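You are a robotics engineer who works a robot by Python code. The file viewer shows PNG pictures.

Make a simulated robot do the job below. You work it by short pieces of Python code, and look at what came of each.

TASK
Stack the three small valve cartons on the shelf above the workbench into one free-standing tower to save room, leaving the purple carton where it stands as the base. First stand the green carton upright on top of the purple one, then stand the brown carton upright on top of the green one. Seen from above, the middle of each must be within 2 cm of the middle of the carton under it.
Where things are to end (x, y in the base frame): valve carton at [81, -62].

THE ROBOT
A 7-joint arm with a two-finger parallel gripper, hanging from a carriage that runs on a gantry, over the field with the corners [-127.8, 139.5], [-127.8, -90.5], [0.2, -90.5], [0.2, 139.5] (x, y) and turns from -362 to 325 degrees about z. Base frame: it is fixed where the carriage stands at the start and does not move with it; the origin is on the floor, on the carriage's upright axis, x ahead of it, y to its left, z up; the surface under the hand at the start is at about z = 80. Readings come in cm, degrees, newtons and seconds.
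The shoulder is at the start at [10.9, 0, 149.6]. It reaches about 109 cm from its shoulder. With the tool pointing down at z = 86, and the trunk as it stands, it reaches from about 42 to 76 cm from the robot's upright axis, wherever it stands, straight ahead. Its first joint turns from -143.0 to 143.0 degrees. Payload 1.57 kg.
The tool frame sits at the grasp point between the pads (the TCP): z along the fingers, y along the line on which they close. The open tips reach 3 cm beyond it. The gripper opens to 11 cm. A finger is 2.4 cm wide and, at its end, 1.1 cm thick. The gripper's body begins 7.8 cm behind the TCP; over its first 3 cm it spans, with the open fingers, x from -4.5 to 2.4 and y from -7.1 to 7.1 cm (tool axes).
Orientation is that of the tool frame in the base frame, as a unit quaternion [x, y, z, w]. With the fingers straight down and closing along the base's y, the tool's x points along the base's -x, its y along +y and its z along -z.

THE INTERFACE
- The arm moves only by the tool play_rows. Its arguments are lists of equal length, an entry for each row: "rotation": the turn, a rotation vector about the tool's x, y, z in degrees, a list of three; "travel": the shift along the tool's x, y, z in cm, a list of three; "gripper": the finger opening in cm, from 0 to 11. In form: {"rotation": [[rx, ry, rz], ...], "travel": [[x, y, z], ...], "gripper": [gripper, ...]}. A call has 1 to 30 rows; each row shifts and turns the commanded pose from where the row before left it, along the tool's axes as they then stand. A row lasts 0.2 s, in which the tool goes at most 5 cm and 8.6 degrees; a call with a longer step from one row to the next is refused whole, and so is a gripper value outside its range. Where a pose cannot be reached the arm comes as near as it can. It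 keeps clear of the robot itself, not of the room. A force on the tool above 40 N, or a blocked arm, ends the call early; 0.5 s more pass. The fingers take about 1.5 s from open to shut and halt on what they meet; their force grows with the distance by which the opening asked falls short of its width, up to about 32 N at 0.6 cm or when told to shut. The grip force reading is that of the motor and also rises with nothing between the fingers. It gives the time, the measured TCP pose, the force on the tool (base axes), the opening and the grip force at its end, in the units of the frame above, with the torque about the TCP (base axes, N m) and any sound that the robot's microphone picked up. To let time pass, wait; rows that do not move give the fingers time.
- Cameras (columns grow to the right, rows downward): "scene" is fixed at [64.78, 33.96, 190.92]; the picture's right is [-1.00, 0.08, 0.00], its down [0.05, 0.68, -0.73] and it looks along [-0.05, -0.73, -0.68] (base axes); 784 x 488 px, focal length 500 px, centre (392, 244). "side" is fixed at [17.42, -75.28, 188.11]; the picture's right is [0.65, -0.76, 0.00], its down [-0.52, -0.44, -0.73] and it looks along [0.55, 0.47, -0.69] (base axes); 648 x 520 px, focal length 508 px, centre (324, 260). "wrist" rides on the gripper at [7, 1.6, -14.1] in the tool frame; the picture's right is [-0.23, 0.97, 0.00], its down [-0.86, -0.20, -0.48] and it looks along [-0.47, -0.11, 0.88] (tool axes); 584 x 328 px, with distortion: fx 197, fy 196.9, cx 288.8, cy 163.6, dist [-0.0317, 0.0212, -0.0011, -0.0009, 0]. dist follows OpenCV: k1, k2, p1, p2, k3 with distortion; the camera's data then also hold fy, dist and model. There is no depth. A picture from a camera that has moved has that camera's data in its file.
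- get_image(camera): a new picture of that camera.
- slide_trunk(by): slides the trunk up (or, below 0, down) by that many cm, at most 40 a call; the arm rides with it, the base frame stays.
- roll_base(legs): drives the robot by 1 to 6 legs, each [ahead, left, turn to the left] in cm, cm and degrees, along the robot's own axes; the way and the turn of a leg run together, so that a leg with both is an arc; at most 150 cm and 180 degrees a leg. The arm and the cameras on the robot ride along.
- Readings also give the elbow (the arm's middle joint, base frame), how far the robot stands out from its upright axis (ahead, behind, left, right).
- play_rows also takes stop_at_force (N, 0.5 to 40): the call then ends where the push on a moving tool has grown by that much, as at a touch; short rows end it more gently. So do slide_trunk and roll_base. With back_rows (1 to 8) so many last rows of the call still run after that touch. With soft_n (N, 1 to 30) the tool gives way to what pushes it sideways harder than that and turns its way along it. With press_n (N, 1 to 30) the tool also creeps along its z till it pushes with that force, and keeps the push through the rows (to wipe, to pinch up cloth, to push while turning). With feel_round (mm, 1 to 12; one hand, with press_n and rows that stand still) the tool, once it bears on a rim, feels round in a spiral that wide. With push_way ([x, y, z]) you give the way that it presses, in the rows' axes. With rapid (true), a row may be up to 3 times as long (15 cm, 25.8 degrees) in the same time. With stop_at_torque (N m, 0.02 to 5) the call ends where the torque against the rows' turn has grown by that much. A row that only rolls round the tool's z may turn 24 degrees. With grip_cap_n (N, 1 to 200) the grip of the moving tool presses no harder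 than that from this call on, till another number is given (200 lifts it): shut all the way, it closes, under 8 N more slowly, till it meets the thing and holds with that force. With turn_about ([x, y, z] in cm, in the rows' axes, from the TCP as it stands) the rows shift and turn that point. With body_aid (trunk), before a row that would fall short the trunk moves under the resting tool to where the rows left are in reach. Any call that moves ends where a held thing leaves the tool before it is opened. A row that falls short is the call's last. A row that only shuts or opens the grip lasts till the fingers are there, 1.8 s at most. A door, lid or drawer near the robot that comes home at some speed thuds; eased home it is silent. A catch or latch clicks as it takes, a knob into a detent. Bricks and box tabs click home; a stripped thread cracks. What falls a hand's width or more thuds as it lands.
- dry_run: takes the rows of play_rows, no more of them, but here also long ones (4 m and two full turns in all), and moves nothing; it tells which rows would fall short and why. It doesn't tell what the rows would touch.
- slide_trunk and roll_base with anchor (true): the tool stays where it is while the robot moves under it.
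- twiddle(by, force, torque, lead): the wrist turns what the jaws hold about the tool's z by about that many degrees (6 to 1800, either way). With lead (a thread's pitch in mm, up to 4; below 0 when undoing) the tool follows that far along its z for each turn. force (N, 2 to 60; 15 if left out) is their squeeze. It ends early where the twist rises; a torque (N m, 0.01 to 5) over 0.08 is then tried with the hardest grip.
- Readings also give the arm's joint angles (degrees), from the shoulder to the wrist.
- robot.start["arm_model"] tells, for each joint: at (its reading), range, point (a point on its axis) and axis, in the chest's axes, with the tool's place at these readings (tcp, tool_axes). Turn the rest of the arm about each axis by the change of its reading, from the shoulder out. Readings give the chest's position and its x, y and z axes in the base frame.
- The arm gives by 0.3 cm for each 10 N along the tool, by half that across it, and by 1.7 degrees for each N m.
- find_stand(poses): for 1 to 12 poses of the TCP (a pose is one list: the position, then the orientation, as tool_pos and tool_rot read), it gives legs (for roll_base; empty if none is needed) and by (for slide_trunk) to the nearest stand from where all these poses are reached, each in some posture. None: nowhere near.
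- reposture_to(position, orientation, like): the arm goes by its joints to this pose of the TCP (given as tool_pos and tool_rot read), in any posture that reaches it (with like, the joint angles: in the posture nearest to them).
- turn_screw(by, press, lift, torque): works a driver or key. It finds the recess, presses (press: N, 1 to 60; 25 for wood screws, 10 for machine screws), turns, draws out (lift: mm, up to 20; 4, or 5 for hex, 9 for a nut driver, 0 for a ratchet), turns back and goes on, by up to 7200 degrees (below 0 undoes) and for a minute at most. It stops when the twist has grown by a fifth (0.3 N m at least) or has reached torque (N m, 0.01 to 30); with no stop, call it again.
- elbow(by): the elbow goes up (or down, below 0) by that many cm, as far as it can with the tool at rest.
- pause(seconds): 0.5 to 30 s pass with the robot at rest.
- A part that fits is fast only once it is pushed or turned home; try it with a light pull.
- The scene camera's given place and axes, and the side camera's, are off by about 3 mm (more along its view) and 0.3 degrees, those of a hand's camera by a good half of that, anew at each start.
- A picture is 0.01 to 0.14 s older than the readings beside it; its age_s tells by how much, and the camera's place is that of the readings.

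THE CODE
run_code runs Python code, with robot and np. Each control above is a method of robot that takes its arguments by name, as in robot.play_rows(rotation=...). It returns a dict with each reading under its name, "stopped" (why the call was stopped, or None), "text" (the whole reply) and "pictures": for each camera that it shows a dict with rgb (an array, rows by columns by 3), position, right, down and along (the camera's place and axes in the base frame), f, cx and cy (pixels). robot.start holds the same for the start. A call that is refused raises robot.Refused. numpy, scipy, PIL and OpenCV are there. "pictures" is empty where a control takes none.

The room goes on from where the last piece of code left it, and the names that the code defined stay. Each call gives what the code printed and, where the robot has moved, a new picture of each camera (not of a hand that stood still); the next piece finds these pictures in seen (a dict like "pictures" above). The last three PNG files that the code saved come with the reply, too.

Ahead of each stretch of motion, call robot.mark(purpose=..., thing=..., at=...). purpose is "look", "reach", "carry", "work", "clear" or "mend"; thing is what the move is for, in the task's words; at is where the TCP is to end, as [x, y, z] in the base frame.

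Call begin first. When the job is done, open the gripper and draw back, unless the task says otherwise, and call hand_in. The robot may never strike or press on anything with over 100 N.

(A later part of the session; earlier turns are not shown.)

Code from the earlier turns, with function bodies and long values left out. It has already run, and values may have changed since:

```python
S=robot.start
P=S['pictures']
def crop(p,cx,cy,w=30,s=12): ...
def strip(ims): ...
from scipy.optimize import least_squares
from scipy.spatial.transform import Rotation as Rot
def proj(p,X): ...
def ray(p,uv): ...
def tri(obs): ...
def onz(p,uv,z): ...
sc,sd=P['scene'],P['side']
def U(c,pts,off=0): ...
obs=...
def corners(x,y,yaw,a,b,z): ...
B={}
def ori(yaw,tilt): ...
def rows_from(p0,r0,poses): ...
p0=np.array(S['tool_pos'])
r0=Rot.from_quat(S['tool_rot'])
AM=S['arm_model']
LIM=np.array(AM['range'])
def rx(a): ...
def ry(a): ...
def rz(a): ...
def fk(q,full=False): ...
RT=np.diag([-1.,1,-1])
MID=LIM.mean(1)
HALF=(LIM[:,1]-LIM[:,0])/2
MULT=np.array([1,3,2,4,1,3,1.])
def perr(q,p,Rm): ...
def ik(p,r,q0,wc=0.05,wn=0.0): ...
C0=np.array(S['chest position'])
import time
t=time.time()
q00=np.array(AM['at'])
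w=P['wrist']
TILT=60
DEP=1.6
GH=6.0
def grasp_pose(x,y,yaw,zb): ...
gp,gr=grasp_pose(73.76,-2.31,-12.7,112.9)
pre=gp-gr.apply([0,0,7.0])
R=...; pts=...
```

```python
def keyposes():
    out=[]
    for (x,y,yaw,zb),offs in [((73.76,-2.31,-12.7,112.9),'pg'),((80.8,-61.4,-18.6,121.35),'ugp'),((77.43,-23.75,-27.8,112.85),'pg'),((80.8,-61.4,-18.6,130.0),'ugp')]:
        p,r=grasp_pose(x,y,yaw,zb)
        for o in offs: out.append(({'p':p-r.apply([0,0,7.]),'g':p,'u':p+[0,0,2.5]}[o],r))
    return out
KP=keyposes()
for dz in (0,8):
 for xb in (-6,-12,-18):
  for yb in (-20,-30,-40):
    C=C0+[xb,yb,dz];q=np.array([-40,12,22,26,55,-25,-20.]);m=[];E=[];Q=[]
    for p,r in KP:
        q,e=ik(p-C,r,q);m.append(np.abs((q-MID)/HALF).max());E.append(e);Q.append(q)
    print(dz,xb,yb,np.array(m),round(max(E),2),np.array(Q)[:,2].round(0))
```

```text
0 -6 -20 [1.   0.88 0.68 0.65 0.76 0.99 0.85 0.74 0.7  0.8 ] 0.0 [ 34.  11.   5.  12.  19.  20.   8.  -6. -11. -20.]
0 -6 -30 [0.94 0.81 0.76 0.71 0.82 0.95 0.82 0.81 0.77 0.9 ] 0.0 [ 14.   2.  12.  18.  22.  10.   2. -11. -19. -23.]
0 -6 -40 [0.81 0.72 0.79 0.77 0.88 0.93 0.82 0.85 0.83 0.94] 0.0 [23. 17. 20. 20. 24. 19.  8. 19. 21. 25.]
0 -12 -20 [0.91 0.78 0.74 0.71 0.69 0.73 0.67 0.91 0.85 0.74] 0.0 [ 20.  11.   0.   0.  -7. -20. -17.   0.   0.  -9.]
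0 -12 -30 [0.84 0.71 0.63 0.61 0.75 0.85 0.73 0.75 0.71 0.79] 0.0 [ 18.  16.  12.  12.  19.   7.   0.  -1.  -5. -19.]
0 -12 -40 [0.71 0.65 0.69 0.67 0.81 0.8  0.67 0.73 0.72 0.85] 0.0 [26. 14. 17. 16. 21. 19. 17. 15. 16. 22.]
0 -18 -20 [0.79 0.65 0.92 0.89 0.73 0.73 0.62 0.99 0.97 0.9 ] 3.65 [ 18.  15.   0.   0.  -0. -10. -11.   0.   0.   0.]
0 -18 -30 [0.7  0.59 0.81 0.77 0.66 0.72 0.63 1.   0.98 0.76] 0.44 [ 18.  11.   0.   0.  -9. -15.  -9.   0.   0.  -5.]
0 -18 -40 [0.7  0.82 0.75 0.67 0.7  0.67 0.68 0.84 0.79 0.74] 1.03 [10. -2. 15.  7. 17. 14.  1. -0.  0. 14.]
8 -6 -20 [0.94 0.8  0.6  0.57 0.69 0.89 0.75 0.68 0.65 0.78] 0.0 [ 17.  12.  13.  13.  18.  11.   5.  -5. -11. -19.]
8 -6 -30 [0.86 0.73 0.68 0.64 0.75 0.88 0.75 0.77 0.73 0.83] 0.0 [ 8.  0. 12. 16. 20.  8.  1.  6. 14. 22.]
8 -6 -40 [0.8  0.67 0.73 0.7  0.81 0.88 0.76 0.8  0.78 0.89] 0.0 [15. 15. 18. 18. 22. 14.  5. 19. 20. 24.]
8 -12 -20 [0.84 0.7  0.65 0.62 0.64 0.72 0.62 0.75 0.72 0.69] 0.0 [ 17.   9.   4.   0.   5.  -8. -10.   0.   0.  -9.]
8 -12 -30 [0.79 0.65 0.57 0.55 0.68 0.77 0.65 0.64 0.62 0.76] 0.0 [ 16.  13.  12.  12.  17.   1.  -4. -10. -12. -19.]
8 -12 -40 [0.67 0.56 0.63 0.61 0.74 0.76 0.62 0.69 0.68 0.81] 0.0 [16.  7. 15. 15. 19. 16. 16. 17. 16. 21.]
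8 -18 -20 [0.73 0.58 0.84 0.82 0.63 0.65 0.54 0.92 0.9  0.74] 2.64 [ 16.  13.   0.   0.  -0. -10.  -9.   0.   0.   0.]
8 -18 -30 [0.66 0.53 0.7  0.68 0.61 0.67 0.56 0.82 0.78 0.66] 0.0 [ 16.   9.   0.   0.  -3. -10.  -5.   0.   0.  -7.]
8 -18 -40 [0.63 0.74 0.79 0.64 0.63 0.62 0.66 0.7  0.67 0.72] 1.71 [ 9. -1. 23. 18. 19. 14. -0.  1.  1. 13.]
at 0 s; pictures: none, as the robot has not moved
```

```python
ST=np.array([-12,-33,0.]);C=C0+ST
qg,e=ik(pre-C,gr,np.array([-50,15,22,20,30,-28,-10.]),wn=0.01);print(qg,e)
path=[]
for s in np.linspace(0,1,11):
    q=q00+(qg-q00)*s;p,R,pts=fk(q,True);print(round(s,1),p+C,R[:,2],R[:,1],(pts+C)[:-1,2].min().round(1));path.append((p+C,Rot.from_matrix(R),7))
r=robot.dry_run(**rows_from(p0+ST,r0,path[1:]));print(r['text']); print({k:v for k,v in r.items() if k!='pictures'})
```

```text
[-62.71  19.49  18.07  18.7  -24.46 -31.47  38.76] 6.233298969951714e-05
0.0 [ 33.86 -79.93 100.19] [-0. -0. -1.] [-0.  1. -0.] 117.5
0.1 [ 40.98 -76.51 100.6 ] [-0.01 -0.1  -1.  ] [ 0.01  1.   -0.1 ] 117.8
0.2 [ 47.94 -71.93 101.46] [ 0.01 -0.2  -0.98] [ 0.03  0.98 -0.2 ] 118.4
0.3 [ 54.5  -66.12 102.78] [ 0.07 -0.29 -0.95] [ 0.05  0.96 -0.29] 119.3
0.4 [ 60.39 -59.07 104.55] [ 0.15 -0.36 -0.92] [ 0.09  0.93 -0.36] 120.0
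0.5 [ 65.3  -50.86 106.75] [ 0.26 -0.41 -0.87] [ 0.13  0.91 -0.39] 119.9
0.6 [ 68.94 -41.63 109.36] [ 0.39 -0.43 -0.81] [ 0.18  0.9  -0.39] 119.8
0.7 [ 71.03 -31.65 112.36] [ 0.52 -0.42 -0.75] [ 0.22  0.91 -0.35] 119.7
0.8 [ 71.38 -21.23 115.7 ] [ 0.64 -0.37 -0.67] [ 0.25  0.93 -0.27] 119.7
0.9 [ 69.88 -10.77 119.33] [ 0.75 -0.29 -0.59] [ 0.25  0.96 -0.15] 119.7
1.0 [ 66.49  -0.67 123.2 ] [ 0.84 -0.19 -0.5 ] [0.22 0.98 0.  ] 119.8
every row is in reach
{'stopped': None, 'text': 'every row is in reach', 'every row is in reach': ''}
at 0 s; pictures: scene, wrist, side
```

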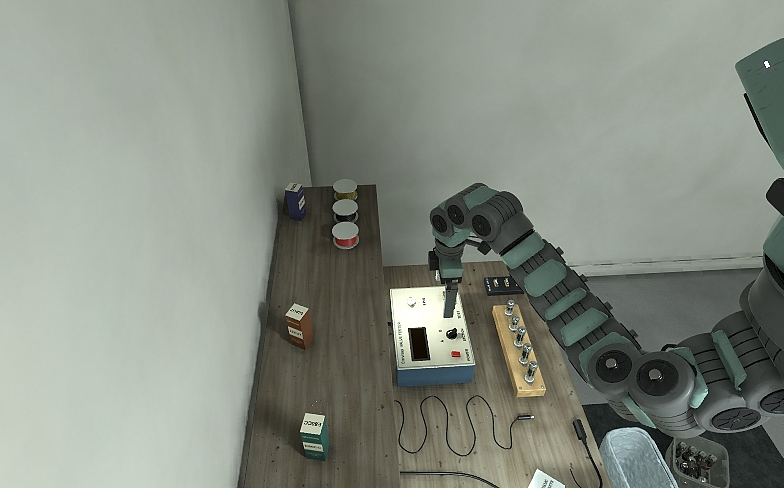

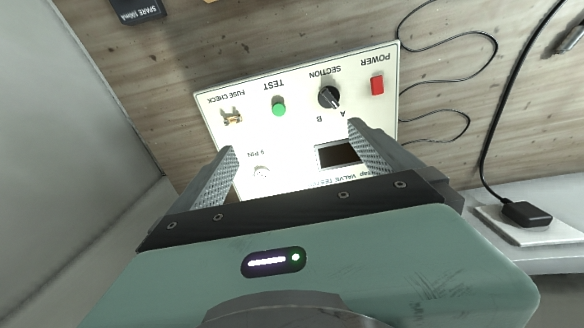

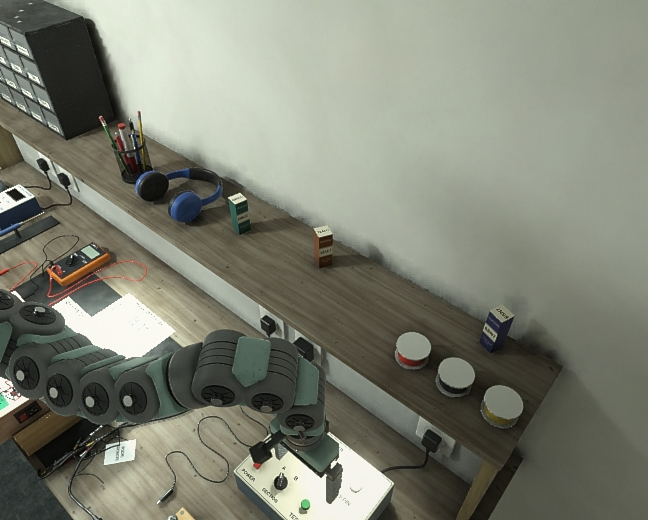

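```python
HP=np.array([[0,5,3],[0,-5,3],[-4.5,7.1,-7.8],[-4.5,-7.1,-7.8],[2.4,7.1,-7.8],[2.4,-7.1,-7.8],[9,1.6,-14.1],[-5,0,-14],[-5,0,-23]])
def shelf_d(X):
    dx=61-X[:,0];dz=X[:,2]-113
    return np.where((dx>0)&(dz>0),np.hypot(dx,dz),np.maximum(dx,dz))
def optpath(C,qs,pg,rg,qg,N=9,clear=6.):
    Rg=rg.as_matrix();cache={}
    def F(q):
        k=q.tobytes()
        if k not in cache:
            p,R=fk(q);cache[k]=(p,R,np.maximum(0,clear-shelf_d(p+C+HP@R.T)))
        return cache[k]
    def res(x):
        Q=np.vstack([qs,x.reshape(N,7)]);T=[F(q) for q in Q]
        Pp=np.array([t[0] for t in T]);Rr=np.array([t[1] for t in T])
        m=np.abs((Q[1:]-MID)/HALF)
        return np.r_[np.diff(Pp,axis=0).ravel(),10*np.diff(Rr,axis=0).ravel(),(np.diff(Q,axis=0)*MULT*0.25).ravel(),
             5*np.concatenate([t[2] for t in T[1:]]),60*np.maximum(0,m-0.85).ravel(),30*(Pp[-1]+C-pg),600*(Rr[-1]-Rg).ravel()]
    x0=np.clip(np.linspace(qs,qg,N+1)[1:],LIM[:,0]+.01,LIM[:,1]-.01).ravel()
    f=least_squares(res,x0,bounds=(np.tile(LIM[:,0],N),np.tile(LIM[:,1],N)),max_nfev=60)
    return np.vstack([qs,f.x.reshape(N,7)]),f.cost
OP={}
for st in [(-12,-33,0),(-13,-25,0),(-13,-25,8),(-22,0,0)]:
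    C=C0+st;qg,e=ik(pre-C,gr,np.array([-50,15,22,20,10,-28,10.]),wn=0.01)
    Q,c=optpath(C,q00,pre,gr,qg);OP[st]=Q;print(st,round(c))
    for q in Q:
        p,R=fk(q);print('  ',p+C,R[:,2],q.round(0))
```

```text
(-12, -33, 0) 805
   [ 33.86 -79.93 100.19] [-0. -0. -1.] [  8.  17.  36.  12.  42. -39. -52.]
   [ 42.03 -77.41 100.82] [-0.11 -0.16 -0.98] [ -5.  22.  32.   9.  12. -36. -51.]
   [ 46.92 -71.7  104.58] [-0.2  -0.29 -0.93] [-17.  25.  31.   6.  -8. -35. -48.]
   [ 50.01 -64.55 109.61] [-0.26 -0.4  -0.88] [-30.  28.  31.   5. -25. -35. -45.]
   [ 55.79 -55.19 116.25] [-0.13 -0.48 -0.87] [-41.  31.  31.   5. -34. -35. -33.]
   [ 61.84 -44.56 123.66] [ 0.12 -0.5  -0.86] [-52.  32.  31.   7. -36. -35. -19.]
   [ 65.03 -33.39 123.69] [ 0.29 -0.51 -0.81] [-61.  30.  31.   8. -32. -34.  -4.]
   [ 66.53 -22.21 123.45] [ 0.47 -0.46 -0.75] [-69.  27.  31.  10. -26. -33.  11.]
   [ 67.03 -11.25 123.29] [ 0.67 -0.36 -0.65] [-76.  24.  31.  12. -19. -32.  27.]
   [ 66.5   -0.68 123.2 ] [ 0.84 -0.19 -0.5 ] [-80.  20.  31.  14. -13. -29.  42.]
(-13, -25, 0) 687
   [ 32.86 -71.93 100.19] [-0. -0. -1.] [  8.  17.  36.  12.  42. -39. -52.]
   [ 41.89 -69.11 100.7 ] [ 0.28 -0.03 -0.96] [ 18.  15.  32.  17.  59. -36. -37.]
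   [ 47.2  -63.06 104.38] [ 0.44 -0.01 -0.9 ] [ 21.  13.  31.  21.  69. -34. -22.]
   [ 50.84 -55.91 109.09] [ 0.53  0.02 -0.85] [ 21.  13.  31.  25.  75. -34.  -8.]
   [ 53.4  -48.29 114.24] [ 0.59  0.03 -0.81] [ 20.  14.  31.  28.  79. -34.   7.]
   [ 60.21 -39.05 120.97] [ 0.71  0.01 -0.71] [  7.  15.  31.  29.  70. -34.  17.]
   [ 64.66 -29.39 121.12] [ 0.75 -0.02 -0.66] [ -9.  15.  31.  28.  55. -34.  25.]
   [ 67.4  -19.61 121.55] [ 0.79 -0.07 -0.61] [-26.  15.  30.  27.  37. -34.  31.]
   [ 68.04  -9.95 122.27] [ 0.82 -0.13 -0.55] [-44.  15.  29.  25.  17. -34.  36.]
   [ 66.49  -0.69 123.2 ] [ 0.84 -0.19 -0.5 ] [-60.  16.  27.  22.  -4. -33.  40.]
(-13, -25, 8) 660
   [ 32.86 -71.93 108.19] [-0. -0. -1.] [  8.  17.  36.  12.  42. -39. -52.]
   [ 42.02 -69.83 108.03] [-0.05 -0.17 -0.98] [ -3.  20.  32.  10.  19. -36. -46.]
   [ 48.04 -64.76 110.77] [-0.09 -0.31 -0.95] [-15.  22.  31.   8.   4. -34. -38.]
   [ 52.32 -58.3  114.68] [-0.11 -0.43 -0.9 ] [-26.  24.  31.   8.  -9. -34. -30.]
   [ 55.11 -50.67 118.39] [-0.11 -0.55 -0.83] [-38.  25.  31.   8. -19. -35. -21.]
   [ 61.81 -41.29 123.86] [ 0.13 -0.6  -0.79] [-46.  25.  31.  10. -20. -35.  -8.]
   [ 65.56 -31.19 123.68] [ 0.32 -0.59 -0.74] [-53.  22.  31.  12. -16. -34.   6.]
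   [ 67.45 -20.86 123.3 ] [ 0.51 -0.53 -0.68] [-58.  19.  30.  15. -11. -34.  20.]
   [ 67.65 -10.6  123.15] [ 0.69 -0.4  -0.61] [-60.  16.  28.  18.  -6. -33.  34.]
   [ 66.5   -0.68 123.2 ] [ 0.84 -0.19 -0.5 ] [-61.  13.  27.  21.  -3. -31.  48.]
(-22, 0, 0) 391
   [ 23.86 -46.93 100.19] [-0. -0. -1.] [  8.  17.  36.  12.  42. -39. -52.]
   [ 33.45 -46.02 100.34] [ 0.22 -0.06 -0.97] [ 12.  17.  32.  14.  48. -36. -43.]
   [ 40.08 -42.45 103.2 ] [ 0.36 -0.08 -0.93] [ 11.  16.  31.  16.  53. -34. -34.]
   [ 45.29 -37.8  107.02] [ 0.46 -0.08 -0.89] [  8.  16.  31.  18.  56. -34. -25.]
   [ 49.6  -32.59 111.3 ] [ 0.53 -0.07 -0.84] [  5.  17.  31.  19.  57. -34. -16.]
   [ 53.11 -26.98 115.89] [ 0.6  -0.07 -0.8 ] [  1.  17.  31.  21.  57. -34.  -7.]
   [ 57.51 -20.71 121.  ] [ 0.68 -0.08 -0.73] [ -5.  18.  31.  21.  52. -33.   2.]
   [ 61.22 -14.14 121.67] [ 0.73 -0.13 -0.68] [-14.  18.  30.  22.  42. -32.  10.]
   [ 64.24  -7.44 122.41] [ 0.78 -0.16 -0.6 ] [-23.  17.  29.  21.  30. -30.  17.]
   [ 66.49  -0.68 123.2 ] [ 0.84 -0.19 -0.5 ] [-31.  17.  27.  21.  18. -28.  24.]
at 0 s; pictures: none, as the robot has not moved
```

```python
from scipy.spatial.transform import Slerp
from scipy.special import comb
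def bez(ctrl,ra,rb,n,ga,gb,rend=1.0,gspan=(0,1),ease=0.6):
    ctrl=np.array(ctrl,float);k=len(ctrl)-1;t=np.linspace(0,1,400)
    X=sum(comb(k,i)*(t**i*(1-t)**(k-i))[:,None]*ctrl[i] for i in range(k+1))
    L=np.r_[0,np.cumsum(np.linalg.norm(np.diff(X,axis=0),axis=1))]
    u=np.arange(1,n+1)/n;s=u-ease*np.sin(2*np.pi*u)/(2*np.pi)
    sl=Slerp([0,1],Rot.concatenate([ra,rb]))
    return [(np.array([np.interp(a*L[-1],L,X[:,j]) for j in range(3)]),sl(float(np.clip(a/rend,0,1))),float(np.interp(a,gspan,[ga,gb]))) for a in s]
def chk(rows): print('n',len(rows['travel']),'max step',np.linalg.norm(rows['travel'],axis=1).max().round(2),np.linalg.norm(rows['rotation'],axis=1).max().round(2))
path=bez([p0,[49,-36,115],[54,-14,126],pre],r0,gr,22,11,7)
print([round(shelf_d(p+r.apply(HP)).min(),1) for p,r,g in path]);chk(rows_from(p0,r0,path))
for xb in (-16,-19,-22):
    ST=np.array([xb,0,0.])
    print(xb,robot.dry_run(**rows_from(p0+ST,r0,[(p0,r0,11)]+path+[(gp,gr,7),(gp+[0,-2,11],gr,7)]))['text'])
C=C0+[-19,0,0];q=q00
for p,r,g in [(p0-[12,0,0],r0,0),(p0-[6,0,0],r0,0),(p0,r0,11)]+path[1::2]:
    q,e=ik(p-C,r,q,wn=0.05);print(p,q.round(0),round(e,2))
```

```text
[np.float64(10.4), np.float64(10.5), np.float64(10.4), np.float64(10.3), np.float64(10.2), np.float64(10.4), np.float64(11.0), np.float64(10.6), np.float64(9.4), np.float64(8.0), np.float64(6.9), np.float64(6.3), np.float64(6.4), np.float64(7.0), np.float64(7.8), np.float64(8.3), np.float64(8.7), np.float64(8.8), np.float64(8.9), np.float64(8.9), np.float64(8.8), np.float64(8.7)]
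n 22 max step 4.24 4.42
-16 every row is in reach
-19 would fall short: row 1, 2, 3 (row 1: the arm can't take that pose from this posture; short by 3.0 cm and 0.0 degrees; another posture of the arm reaches the last pose; with body_aid the robot looks for a place from which the rows are in reach)
-22 would fall short: row 1, 2, 3, 4, 5 (row 1: the arm can't take that pose from this posture; short by 5.9 cm and 0.0 degrees; another posture of the arm reaches the last pose; with body_aid the robot looks for a place from which the rows are in reach)
[ 33.95 -47.01 100.01] [ 12.  22.  26.   9.  19. -37. -55.] 0.0
[ 39.95 -47.01 100.01] [ 22.  27.  15.   5.   5. -34. -51.] 0.0
[ 45.95 -47.01 100.01] [ 41.  30.   0.   1.   0. -29. -41.] 1.57
[ 46.33 -45.62 101.81] [ 40.  30.   0.   1.   1. -30. -40.] 0.39
[ 46.9  -43.52 104.24] [ 63.  30. -16.   2.   2. -31. -30.] 0.0
[ 47.81 -40.14 107.63] [ 78.  29. -27.   4.   1. -32. -22.] 0.0
[ 49.22 -35.16 111.79] [ 87.  26. -36.   8.  -9. -34. -17.] 0.0
[ 51.25 -28.74 116.08] [ 66.  19. -36.  19. -39. -39. -29.] 0.27
[ 53.9  -21.57 119.74] [ 46.  17. -34.  25. -50. -39. -32.] 0.0
[ 57.03 -14.66 122.21] [ 29.  17. -30.  27. -51. -37. -28.] 0.0
[ 60.21  -8.96 123.38] [ 19.  16. -27.  27. -49. -34. -21.] 0.0
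[ 62.95  -4.93 123.64] [ 14.  16. -24.  26. -47. -32. -13.] 0.0
[ 64.97  -2.38 123.48] [ 11.  16. -22.  25. -45. -30.  -8.] 0.0
[ 66.49  -0.67 123.2 ] [  9.  16. -21.  24. -44. -28.  -3.] 0.0
at 0 s; pictures: scene, wrist, side
```

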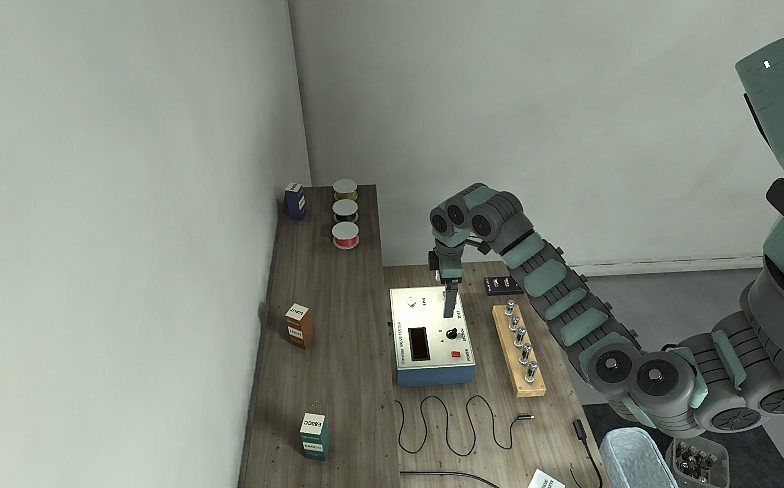

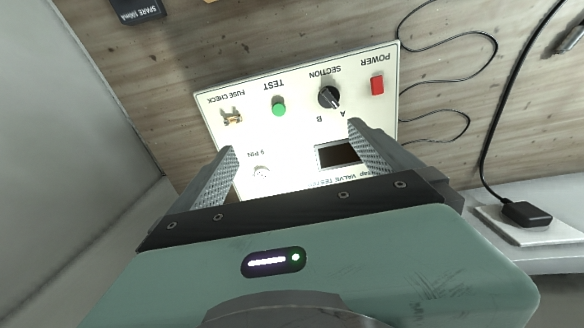

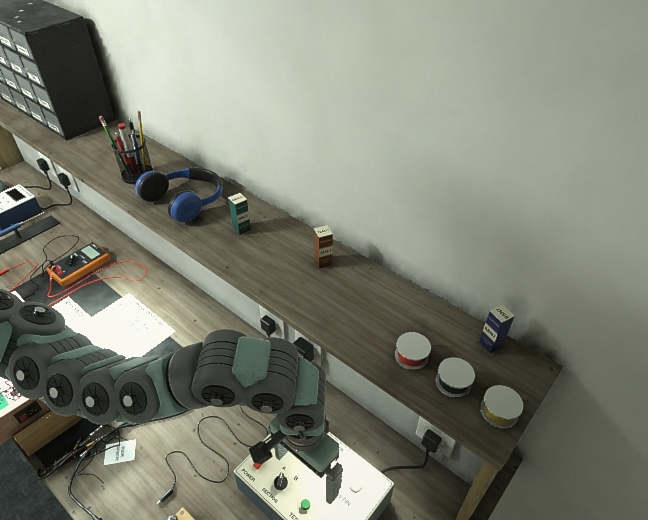

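```python
path=bez([p0,[51,-37,115],[55,-15,126],pre],r0,gr,22,11,7,rend=0.85)
print(np.array([shelf_d(p+r.apply(HP)).min() for p,r,g in path]));chk(rows_from(p0,r0,path))
for st in ((-19,-9),(-20,-10),(-17,-7),(-21,-12)):
    ST=np.array([*st,0.])
    print(st,robot.dry_run(**rows_from(p0+ST,r0,[(p0,r0,11)]+path+[(gp,gr,7),(gp+[0,-2,11],gr,7)]))['text'])
ST=np.array([-20,-10,0.]);C=C0+ST;q=q00
for p,r,g in [(p0+ST*.66,r0,0),(p0+ST*.33,r0,0),(p0,r0,11)]+path[1::2]:
    q,e=ik(p-C,r,q,wn=0.05);print(p,q.round(0),round(e,2))
```

```text
[10.3  10.27 10.09  9.88  9.71  9.87 10.45  9.27  7.95  6.52  5.55  5.5   6.19  7.23  8.16  8.79  9.09  9.14  9.08  8.98  8.85  8.7 ]
n 22 max step 4.23 5.2
(-19, -9) every row is in reach
(-20, -10) every row is in reach
(-17, -7) every row is in reach
(-21, -12) every row is in reach
[ 32.75 -53.61 100.01] [  6.  19.  31.  12.  32. -39. -48.] 0.0
[ 39.35 -50.31 100.01] [  3.  22.  26.   9.  20. -37. -46.] 0.0
[ 45.95 -47.01 100.01] [  7.  26.  18.   6.   7. -34. -42.] 0.0
[ 46.56 -45.73 101.82] [ -2.  27.  24.   5.   9. -34. -43.] 0.0
[ 47.4  -43.76 104.26] [-13.  27.  31.   5.  13. -34. -44.] 0.0
[ 48.63 -40.53 107.68] [-19.  22.  36.  10.  32. -36. -33.] 0.0
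[ 50.31 -35.68 111.86] [ -4.  18.  32.  20.  54. -39.  -7.] 0.0
[ 52.45 -29.34 116.16] [  1.  17.  29.  25.  58. -39.  11.] 0.0
[ 55.02 -22.17 119.8 ] [ -2.  16.  28.  28.  53. -38.  24.] 0.0
[ 57.91 -15.17 122.24] [-10.  15.  27.  29.  41. -36.  31.] 0.0
[ 60.8   -9.34 123.39] [-20.  14.  26.  29.  24. -34.  33.] 0.0
[ 63.27  -5.16 123.64] [-28.  15.  24.  26.  13. -33.  31.] 0.0
[ 65.11  -2.48 123.48] [-32.  16.  22.  24.   6. -32.  29.] 0.0
[ 66.49  -0.67 123.2 ] [-35.  17.  20.  23.   1. -31.  28.] 0.0
at 0 s; pictures: scene, wrist, side
```

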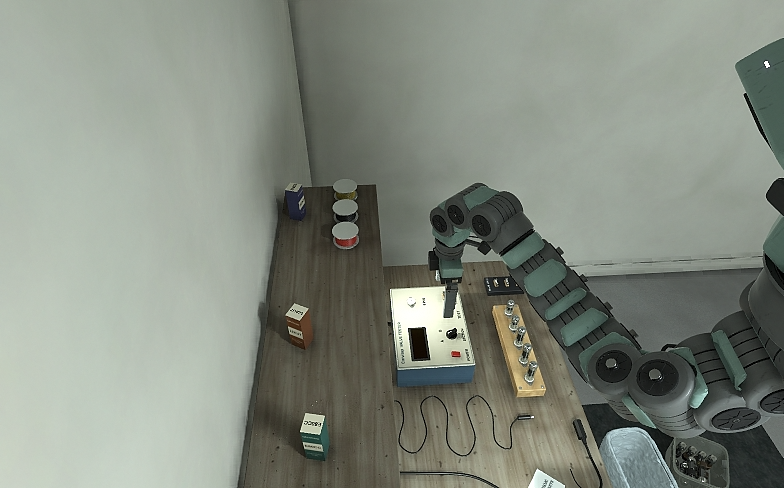

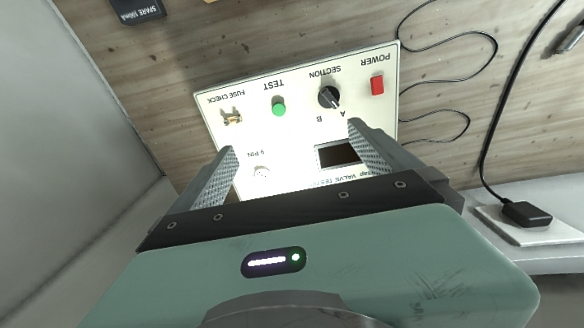

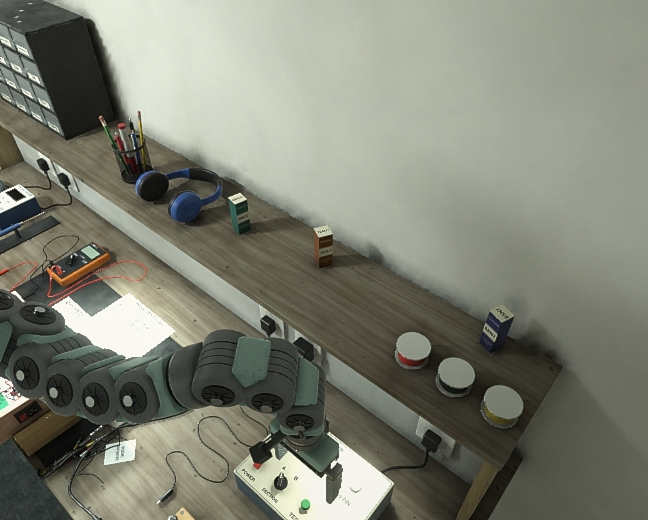

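```python
def snap(cam,n=4):
    L=[robot.get_image(camera=cam)['pictures'][cam] for _ in range(n)]
    p=dict(L[-1]);p['rgb']=np.mean([l['rgb'] for l in L],0).round().astype(np.uint8);return p
SC0=snap('scene');SD0=snap('side')
robot.mark(purpose='reach',thing='green carton',at=gp.tolist())
last=robot.roll_base(legs=[[-20,-9,0]],anchor=True);print(last['text'])
def cur(): return np.array(last['tool_pos']),Rot.from_quat(last['tool_rot'])
p,r=cur()
path=bez([p,[51,-37,115],[55,-15,126],pre],r,gr,22,11,7,rend=0.85)
print(robot.dry_run(**rows_from(p,r,path+[(gp,gr,7),(gp+[0,-2,11],gr,7)]))['text'])
```

```text
t: 5.0
tool_pos: [45.68, -46.98, 100.09]
tool_rot: [0.0, 1.0, 0.0, 0.001]
force: [-0.7, 0.7, -0.5]
wrist_torque: [-0.01, 0.02, 0.0]
gripper_width: 10.99
gripper_force: 0.1
joint angles: [10.4, 26.3, 16.7, 5.6, 6.2, -34.3, -41.9]
elbow: [29.53, -32.46, 127.98]
trunk travel left (down, up): [-50.9, 8.6]
robot x, y, heading: [-20.85, -9.16, -0.1]
stands out: [72.8, 14.0, 10.0, 45.0]
chest position: [-20.32, -9.04, 141.1]
chest axes: [[1.0, -0.0015, 0.0001], [0.0015, 1.0, 0.0], [-0.0001, 0.0, 1.0]]
every row is in reach
at 5 s; pictures: scene, wrist, side
```

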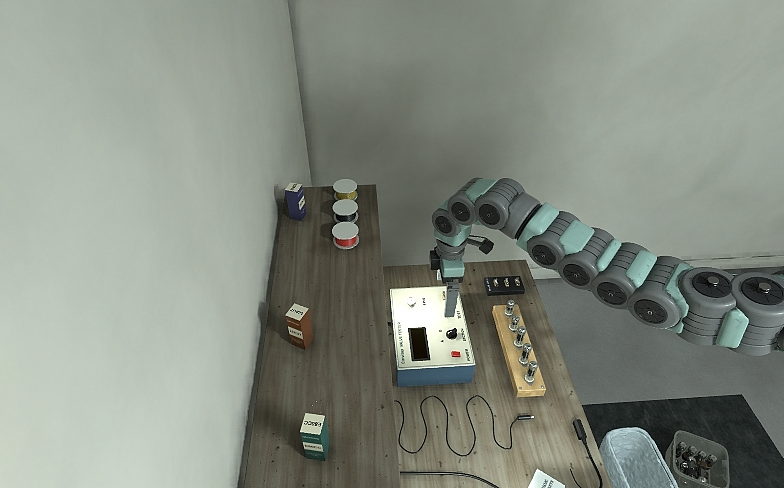

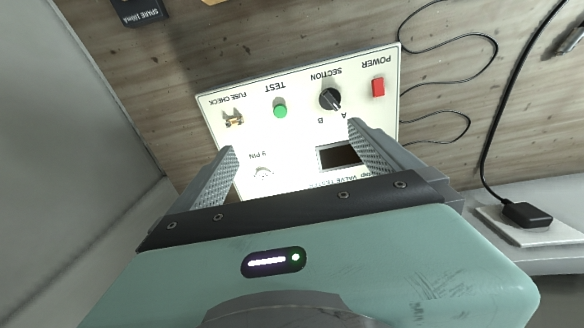

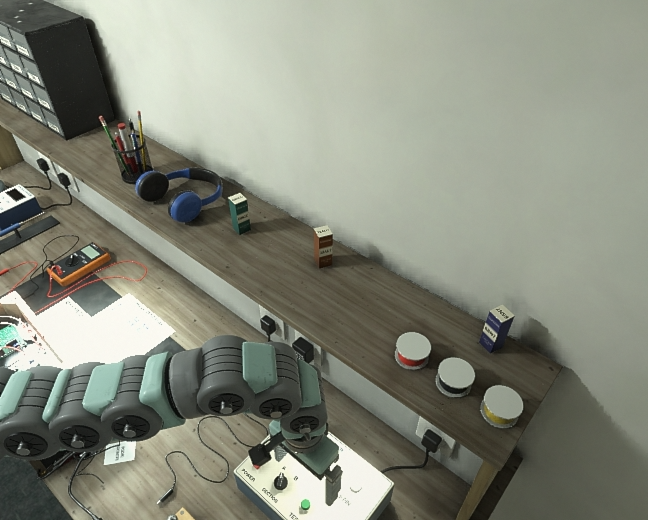

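```python
robot.mark(purpose='reach',thing='green carton',at=gp.tolist())
last=robot.play_rows(**rows_from(p,r,path));print(last['text']);print(pre,gr.as_quat())
from PIL import ImageDraw
def boxpts(x,y,yaw,zb,h=8.65,a=3.0): return np.vstack([corners(x,y,yaw,a,a,zb+h),corners(x,y,yaw,a,a,zb)])
ED=[(0,1),(1,2),(2,3),(3,0),(4,5),(5,6),(6,7),(7,4),(0,4),(1,5),(2,6),(3,7)]
def overlay(p,boxes,w=60,s=7,c=None,draw=True,gain=1.0):
    uv=[proj(p,b) for b in boxes]
    if c is None: c=np.vstack(uv).mean(0).round().astype(int)
    q=dict(p);q['rgb']=np.clip(p['rgb']*gain,0,255)
    im=crop(q,c[0],c[1],w,s);d=ImageDraw.Draw(im)
    if draw:
      for u in uv:
        u=(u-c+w)*s
        for i,j in ED: d.line([tuple(u[i]),tuple(u[j])],fill=(255,0,0))
    print('crop origin',np.array(c)-w,'scale',s)
    return im
W1=snap('wrist');gb=boxpts(73.76,-2.31,-12.7,112.95)
strip([overlay(W1,[gb]),overlay(W1,[gb],draw=False)]).save('a.png')
```

```text
t: 10.3
tool_pos: [66.57, -0.72, 122.96]
tool_rot: [0.095, 0.861, -0.057, 0.496]
force: [0.9, 0.6, -0.1]
wrist_torque: [0.0, 0.01, 0.01]
gripper_width: 7.03
gripper_force: 0.1
joint angles: [-41.8, 16.7, 28.0, 21.0, 11.1, -29.3, 30.2]
elbow: [27.36, -2.75, 123.57]
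joints allow a turn about the tool's z of: [160.0, -200.0]
trunk travel left (down, up): [-50.9, 8.6]
robot x, y, heading: [-20.86, -9.16, -0.1]
stands out: [91.0, 14.0, 19.1, 12.1]
chest position: [-20.35, -8.98, 141.0]
chest axes: [[1.0, -0.0015, 0.0], [0.0015, 1.0, 0.0], [0.0, 0.0, 1.0]]
[ 66.49  -0.67 123.2 ] [ 0.1   0.86 -0.06  0.5 ]
crop origin [227  53] scale 7
crop origin [227  53] scale 7
at 10 s; pictures: scene, wrist, side, a.png
```

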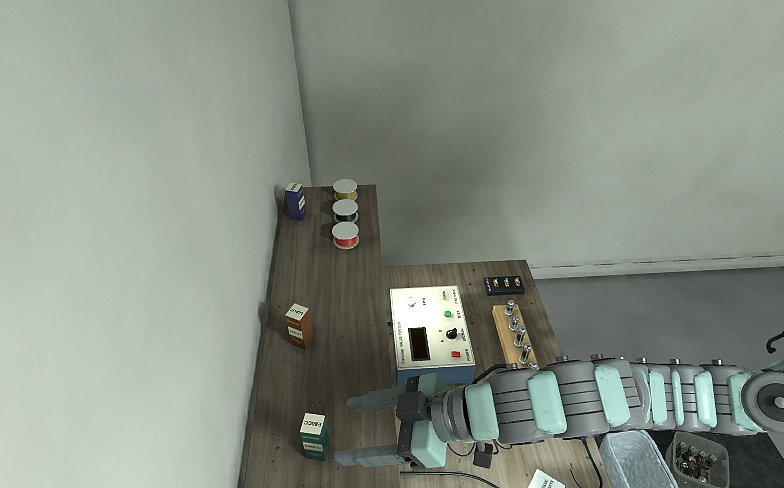

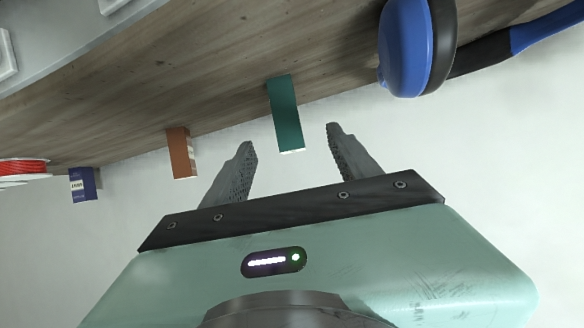

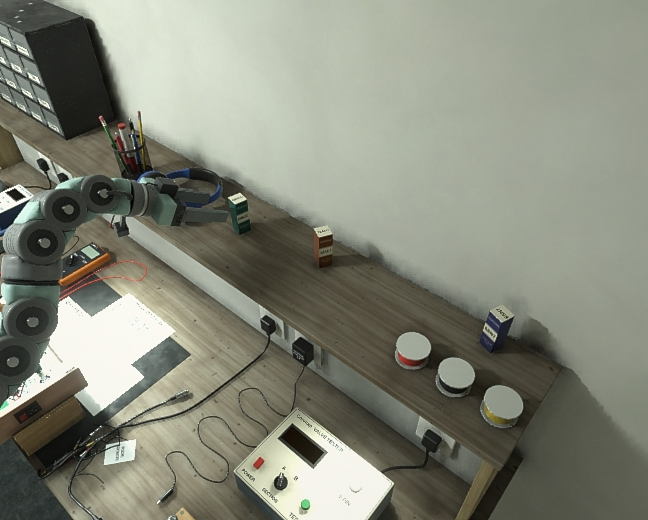

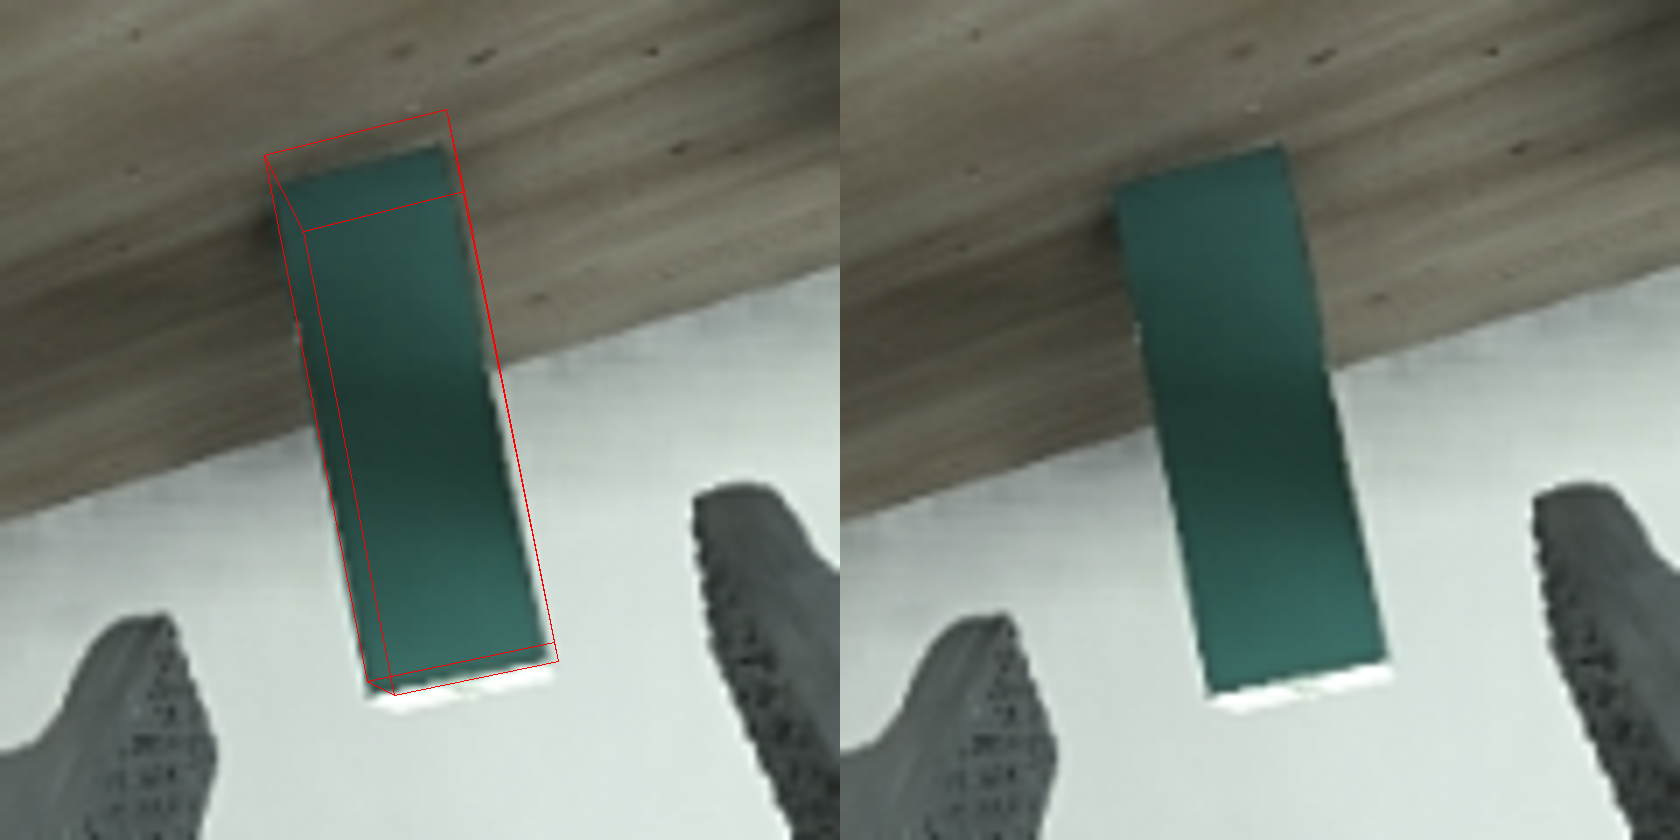

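```python
SC1=snap('scene');SD1=snap('side');T1=cur()
def fingers(T,w):
    out=[]
    for s in (1,-1):
        L=np.array([[1.2,s*w/2],[-1.2,s*w/2],[-1.2,s*(w/2+1.1)],[1.2,s*(w/2+1.1)]])
        out.append(T[0]+T[1].apply(np.vstack([np.c_[L,np.full(4,3.)],np.c_[L,np.full(4,-7.8)]])))
    return out
F1=fingers(T1,7.03)
strip([overlay(SC1,F1,50,9),overlay(SD1,F1,30,15)]).save('a.png')
bb=boxpts(77.43,-23.75,-27.8,112.85);pb=boxpts(80.8,-61.35,-18.6,112.7)
strip([overlay(W1,[bb],35,12),overlay(W1,[pb],35,12)]).save('b.png')
overlay(W1,F1,100,6,c=np.array([292,150])).save('c.png')
```

```text
crop origin [326 375] scale 9
crop origin [165 175] scale 15
crop origin [144 117] scale 12
crop origin [ 44 149] scale 12
crop origin [192  50] scale 6
at 10 s; pictures: a.png, b.png, c.png
```

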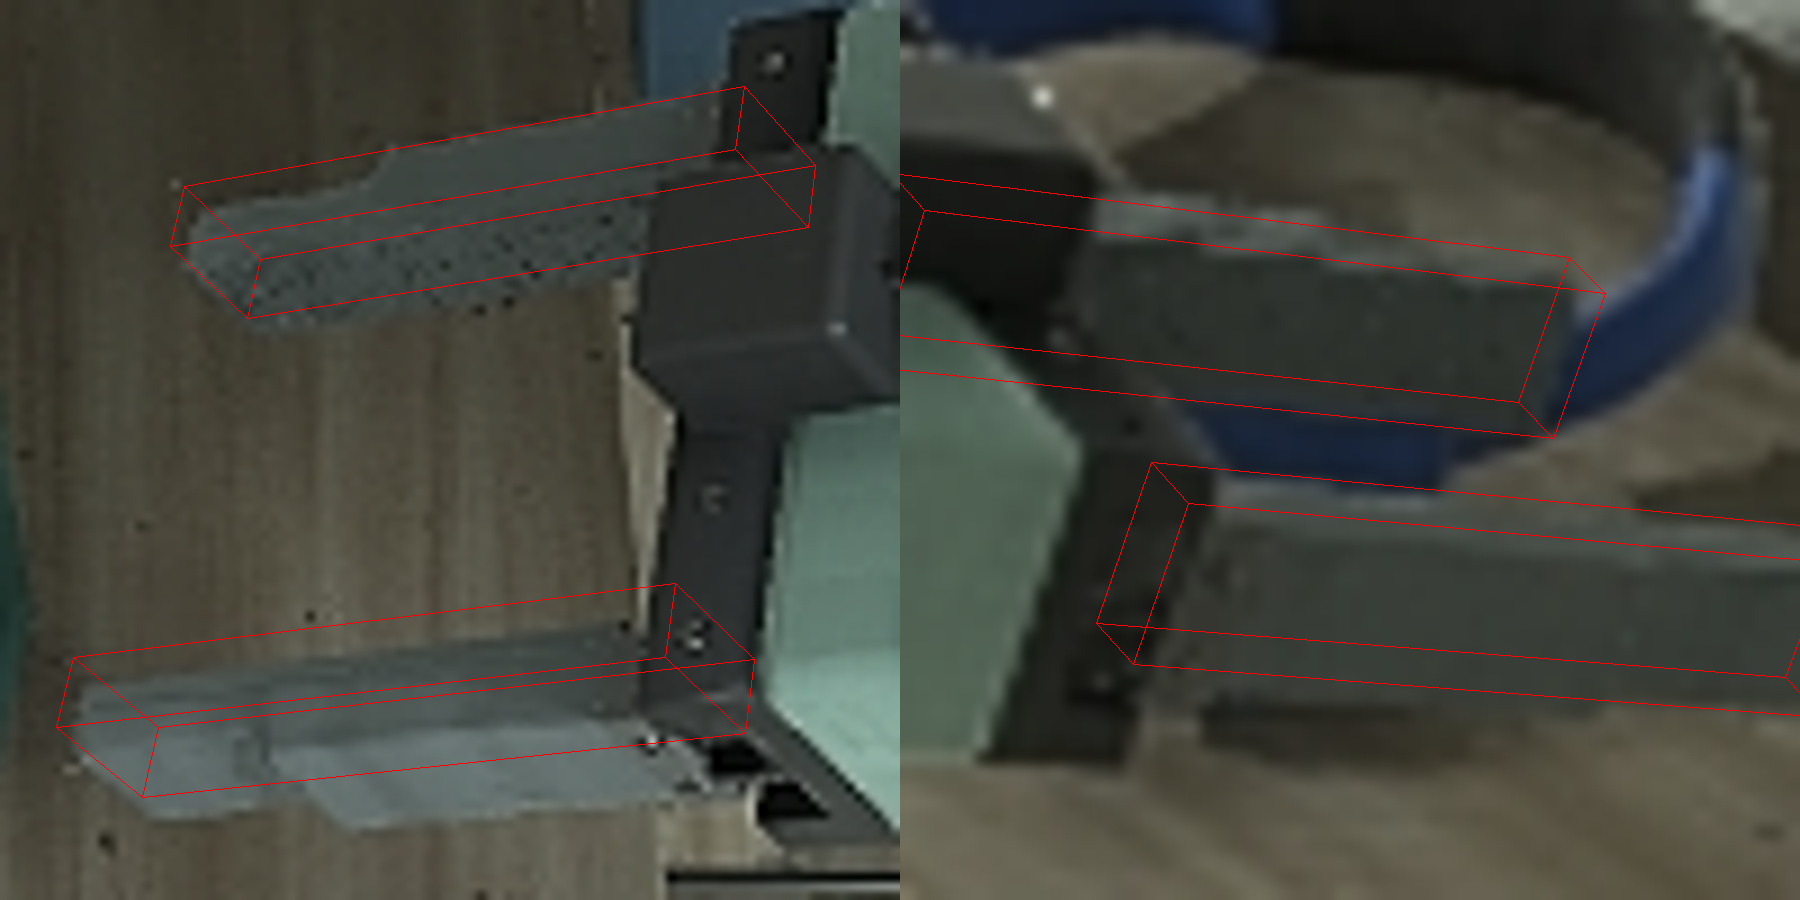

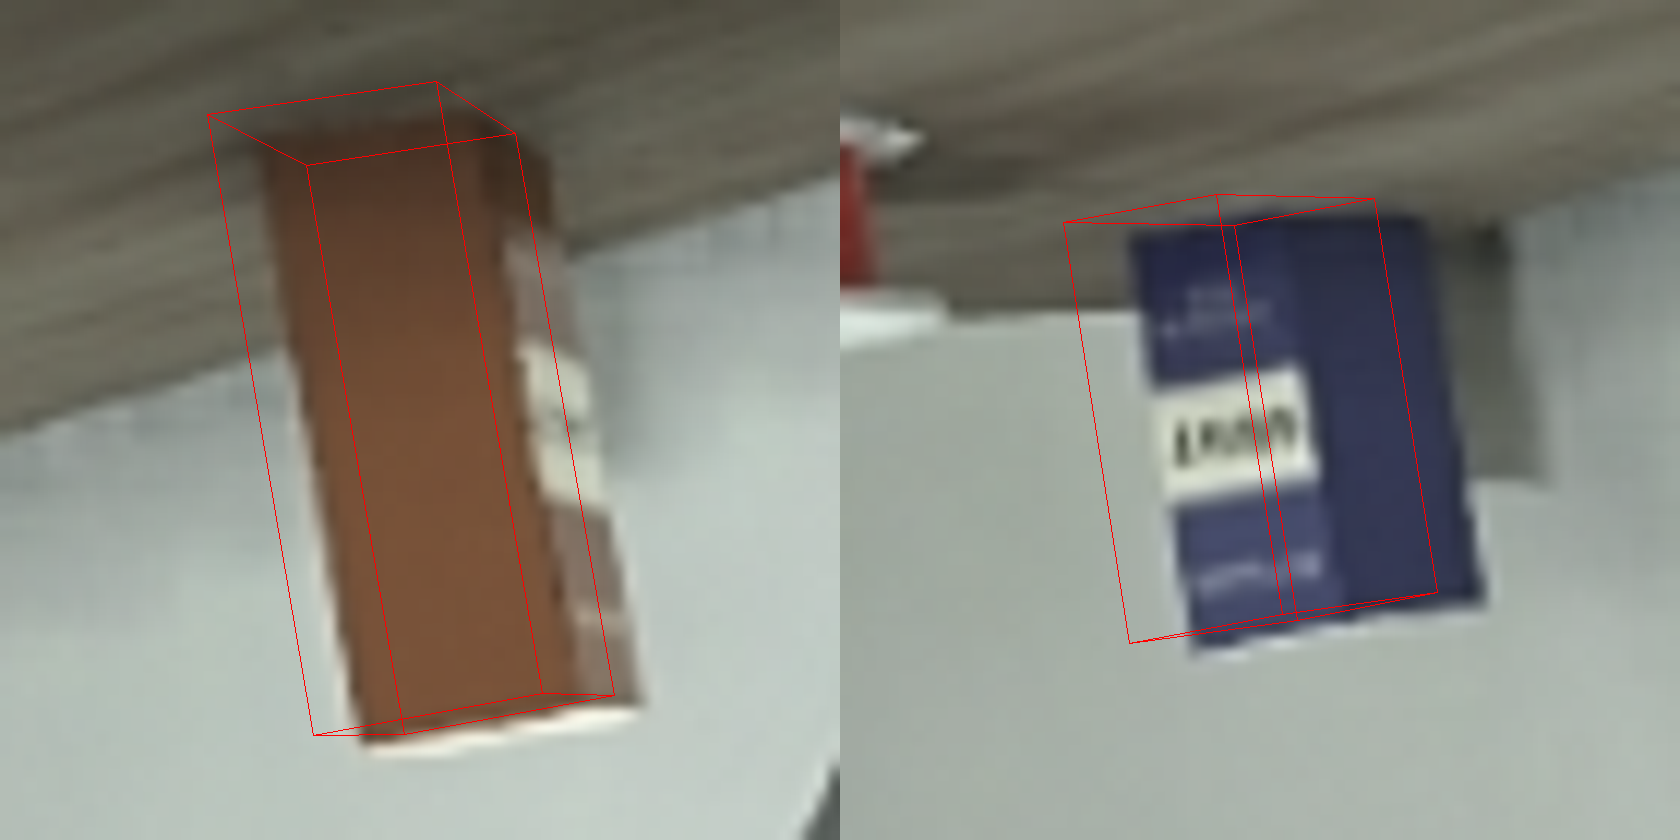

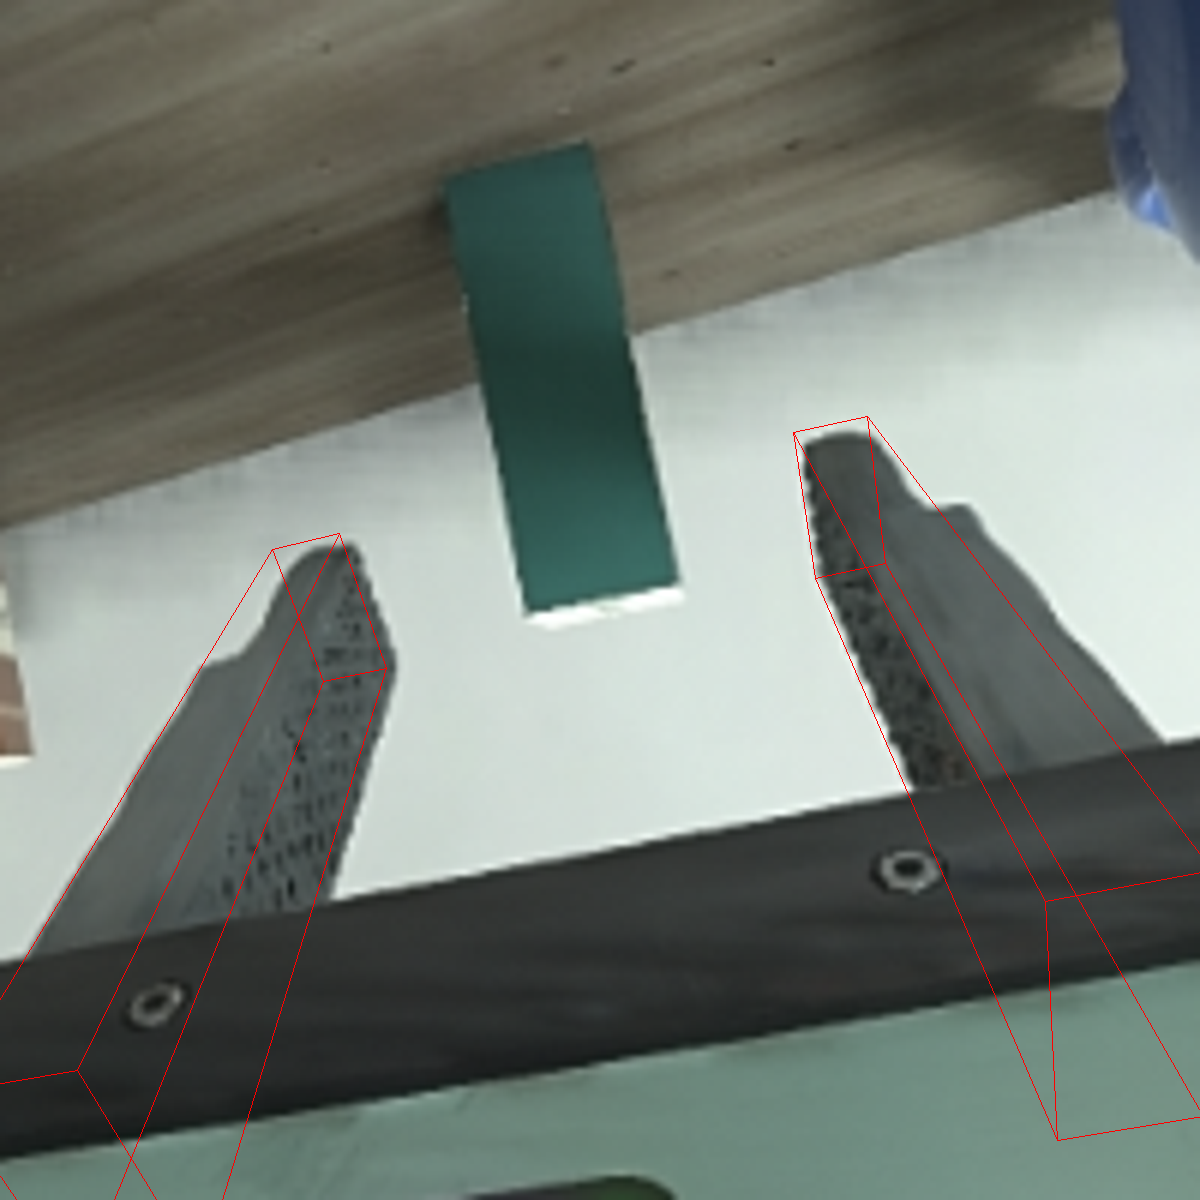

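```python
def adj(p,d):
    A=np.c_[p['right'],p['down'],p['along']];q=dict(p)
    q['position']=p['position']+A@d[:3];A=A@Rot.from_rotvec(d[3:6],degrees=True).as_matrix()
    q['right'],q['down'],q['along']=A.T
    return q
def half(p): q=dict(p);q['cx']+=.5;q['cy']+=.5;return q
PICS={'sc':('scene',sc),'sd':('side',sd),'W1':('wrist',half(W1))}
OBS=[]  # pic, object, corner, uv, sigma
for k,o in obs.items():
    for i in range(4): OBS+=[('sc',k,i,o['sct'][i],.35),('sd',k,i,o['sdt'][i],.35)]
    for i,uv in o['scb'].items(): OBS.append(('sc',k,4+i,uv,.5))
    for i,uv in o['sdb'].items(): OBS.append(('sd',k,4+i,uv,.5))
def add(pic,obj,org,s,pts,off=0,sig=.4):
    for i,(x,y) in pts.items(): OBS.append((pic,obj,i,(org[0]+(x-off)/s,org[1]+y/s),sig))
add('W1','green',(227,53),7,{6:(1113,188),5:(1281,143),2:(1208,697),1:(1390,658)},840)
add('W1','brown',(144,117),12,{6:(255,147),2:(362,745),0:(645,703),4:(548,158)},0,.5)
add('W1','purple',(44,149),12,{6:(1128,236),2:(1191,655),0:(1488,604),4:(1428,217)},840,.5)
TOOLS={'f1':(T1,7.03)}
# finger points: 0:(+x,+y) 1:(-x,+y) 2:(+x,-y) 3:(-x,-y), inner tip corners
add('W1','f1',(192,50),6,{0:(803,441),1:(819,572),2:(355,541),3:(397,668)},0,.6)
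add('sc','f1',(326,375),9,{0:(85,688),2:(183,262),3:(258,336)},0,.8)
add('sd','f1',(165,175),15,{1:(1582,290),0:(1540,437)},900,.8)
NAMES=['purple','brown','green'];HELD={}
def unpack(x):
    D={'scene':x[0:6],'side':x[6:12],'wrist':x[12:18]};a,h,zs_,tip=x[18:22];i=22;O={}
    for k in NAMES: O[k]=boxpts(*x[i:i+3],zs_+h*LEVEL.get(k,0),h,a);i+=3
    for k,(T,w) in TOOLS.items(): O[k]=T[0]+T[1].apply([[1.15,w/2,tip],[-1.15,w/2,tip],[1.15,-w/2,tip],[-1.15,-w/2,tip]])
    cams={};pr=[]
    for k,(c,p) in PICS.items():
        cams[k]=adj(p,D[c])
        if c=='wrist': cams[k]=adj(cams[k],x[i:i+6]);pr.append(x[i:i+6]/[.05,.05,.05,.1,.1,.1]);i+=6
    pr+=[x[0:6]/[.3,.3,.5,.3,.3,.3],x[6:12]/[.3,.3,.5,.3,.3,.3],x[12:18]/[.18,.18,.25,.18,.18,.18],[(tip-3)/.1]]
    return O,cams,np.concatenate(pr)
LEVEL={};INIT={k:B[k][:3] for k in B}
def bundle():
    def res(x):
        O,cams,pr=unpack(x)
        return np.r_[np.concatenate([(proj(cams[p],O[o][i])[0]-uv)/s for p,o,i,uv,s in OBS]),pr]
    x0=np.r_[np.zeros(18),3,8.6,112.9,3,np.concatenate([INIT[k] for k in NAMES]),np.zeros(6*sum(c=='wrist' for c,_ in PICS.values()))]
    f=least_squares(res,x0,loss='soft_l1');sg=np.sqrt(np.diag(np.linalg.inv(f.jac.T@f.jac)))
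    print('rms',np.sqrt(np.mean(f.fun**2)).round(2),'cams',f.x[:18],'\na,h,zs,tip',f.x[18:22],sg[18:22])
    for j,k in enumerate(NAMES): print(k,f.x[22+3*j:25+3*j],sg[22+3*j:25+3*j])
    return f.x
X=bundle()
```

```text
rms 2.15 cams [-0.18 -0.05 -0.13  0.25 -0.1  -0.29 -0.01 -0.14  0.62  0.    0.05 -0.09 -0.06  0.02 -0.45 -0.06 -0.08 -0.06] 
a,h,zs,tip [  3.     8.59 113.14   3.01] [0.02 0.06 0.09 0.1 ]
purple [ 80.92 -61.23 -19.22] [0.24 0.35 0.74]
brown [ 77.6  -23.89 -28.57] [0.17 0.14 0.71]
green [ 73.88  -2.56 -12.37] [0.15 0.06 0.63]
at 10 s; pictures: none, as the robot has not moved
```

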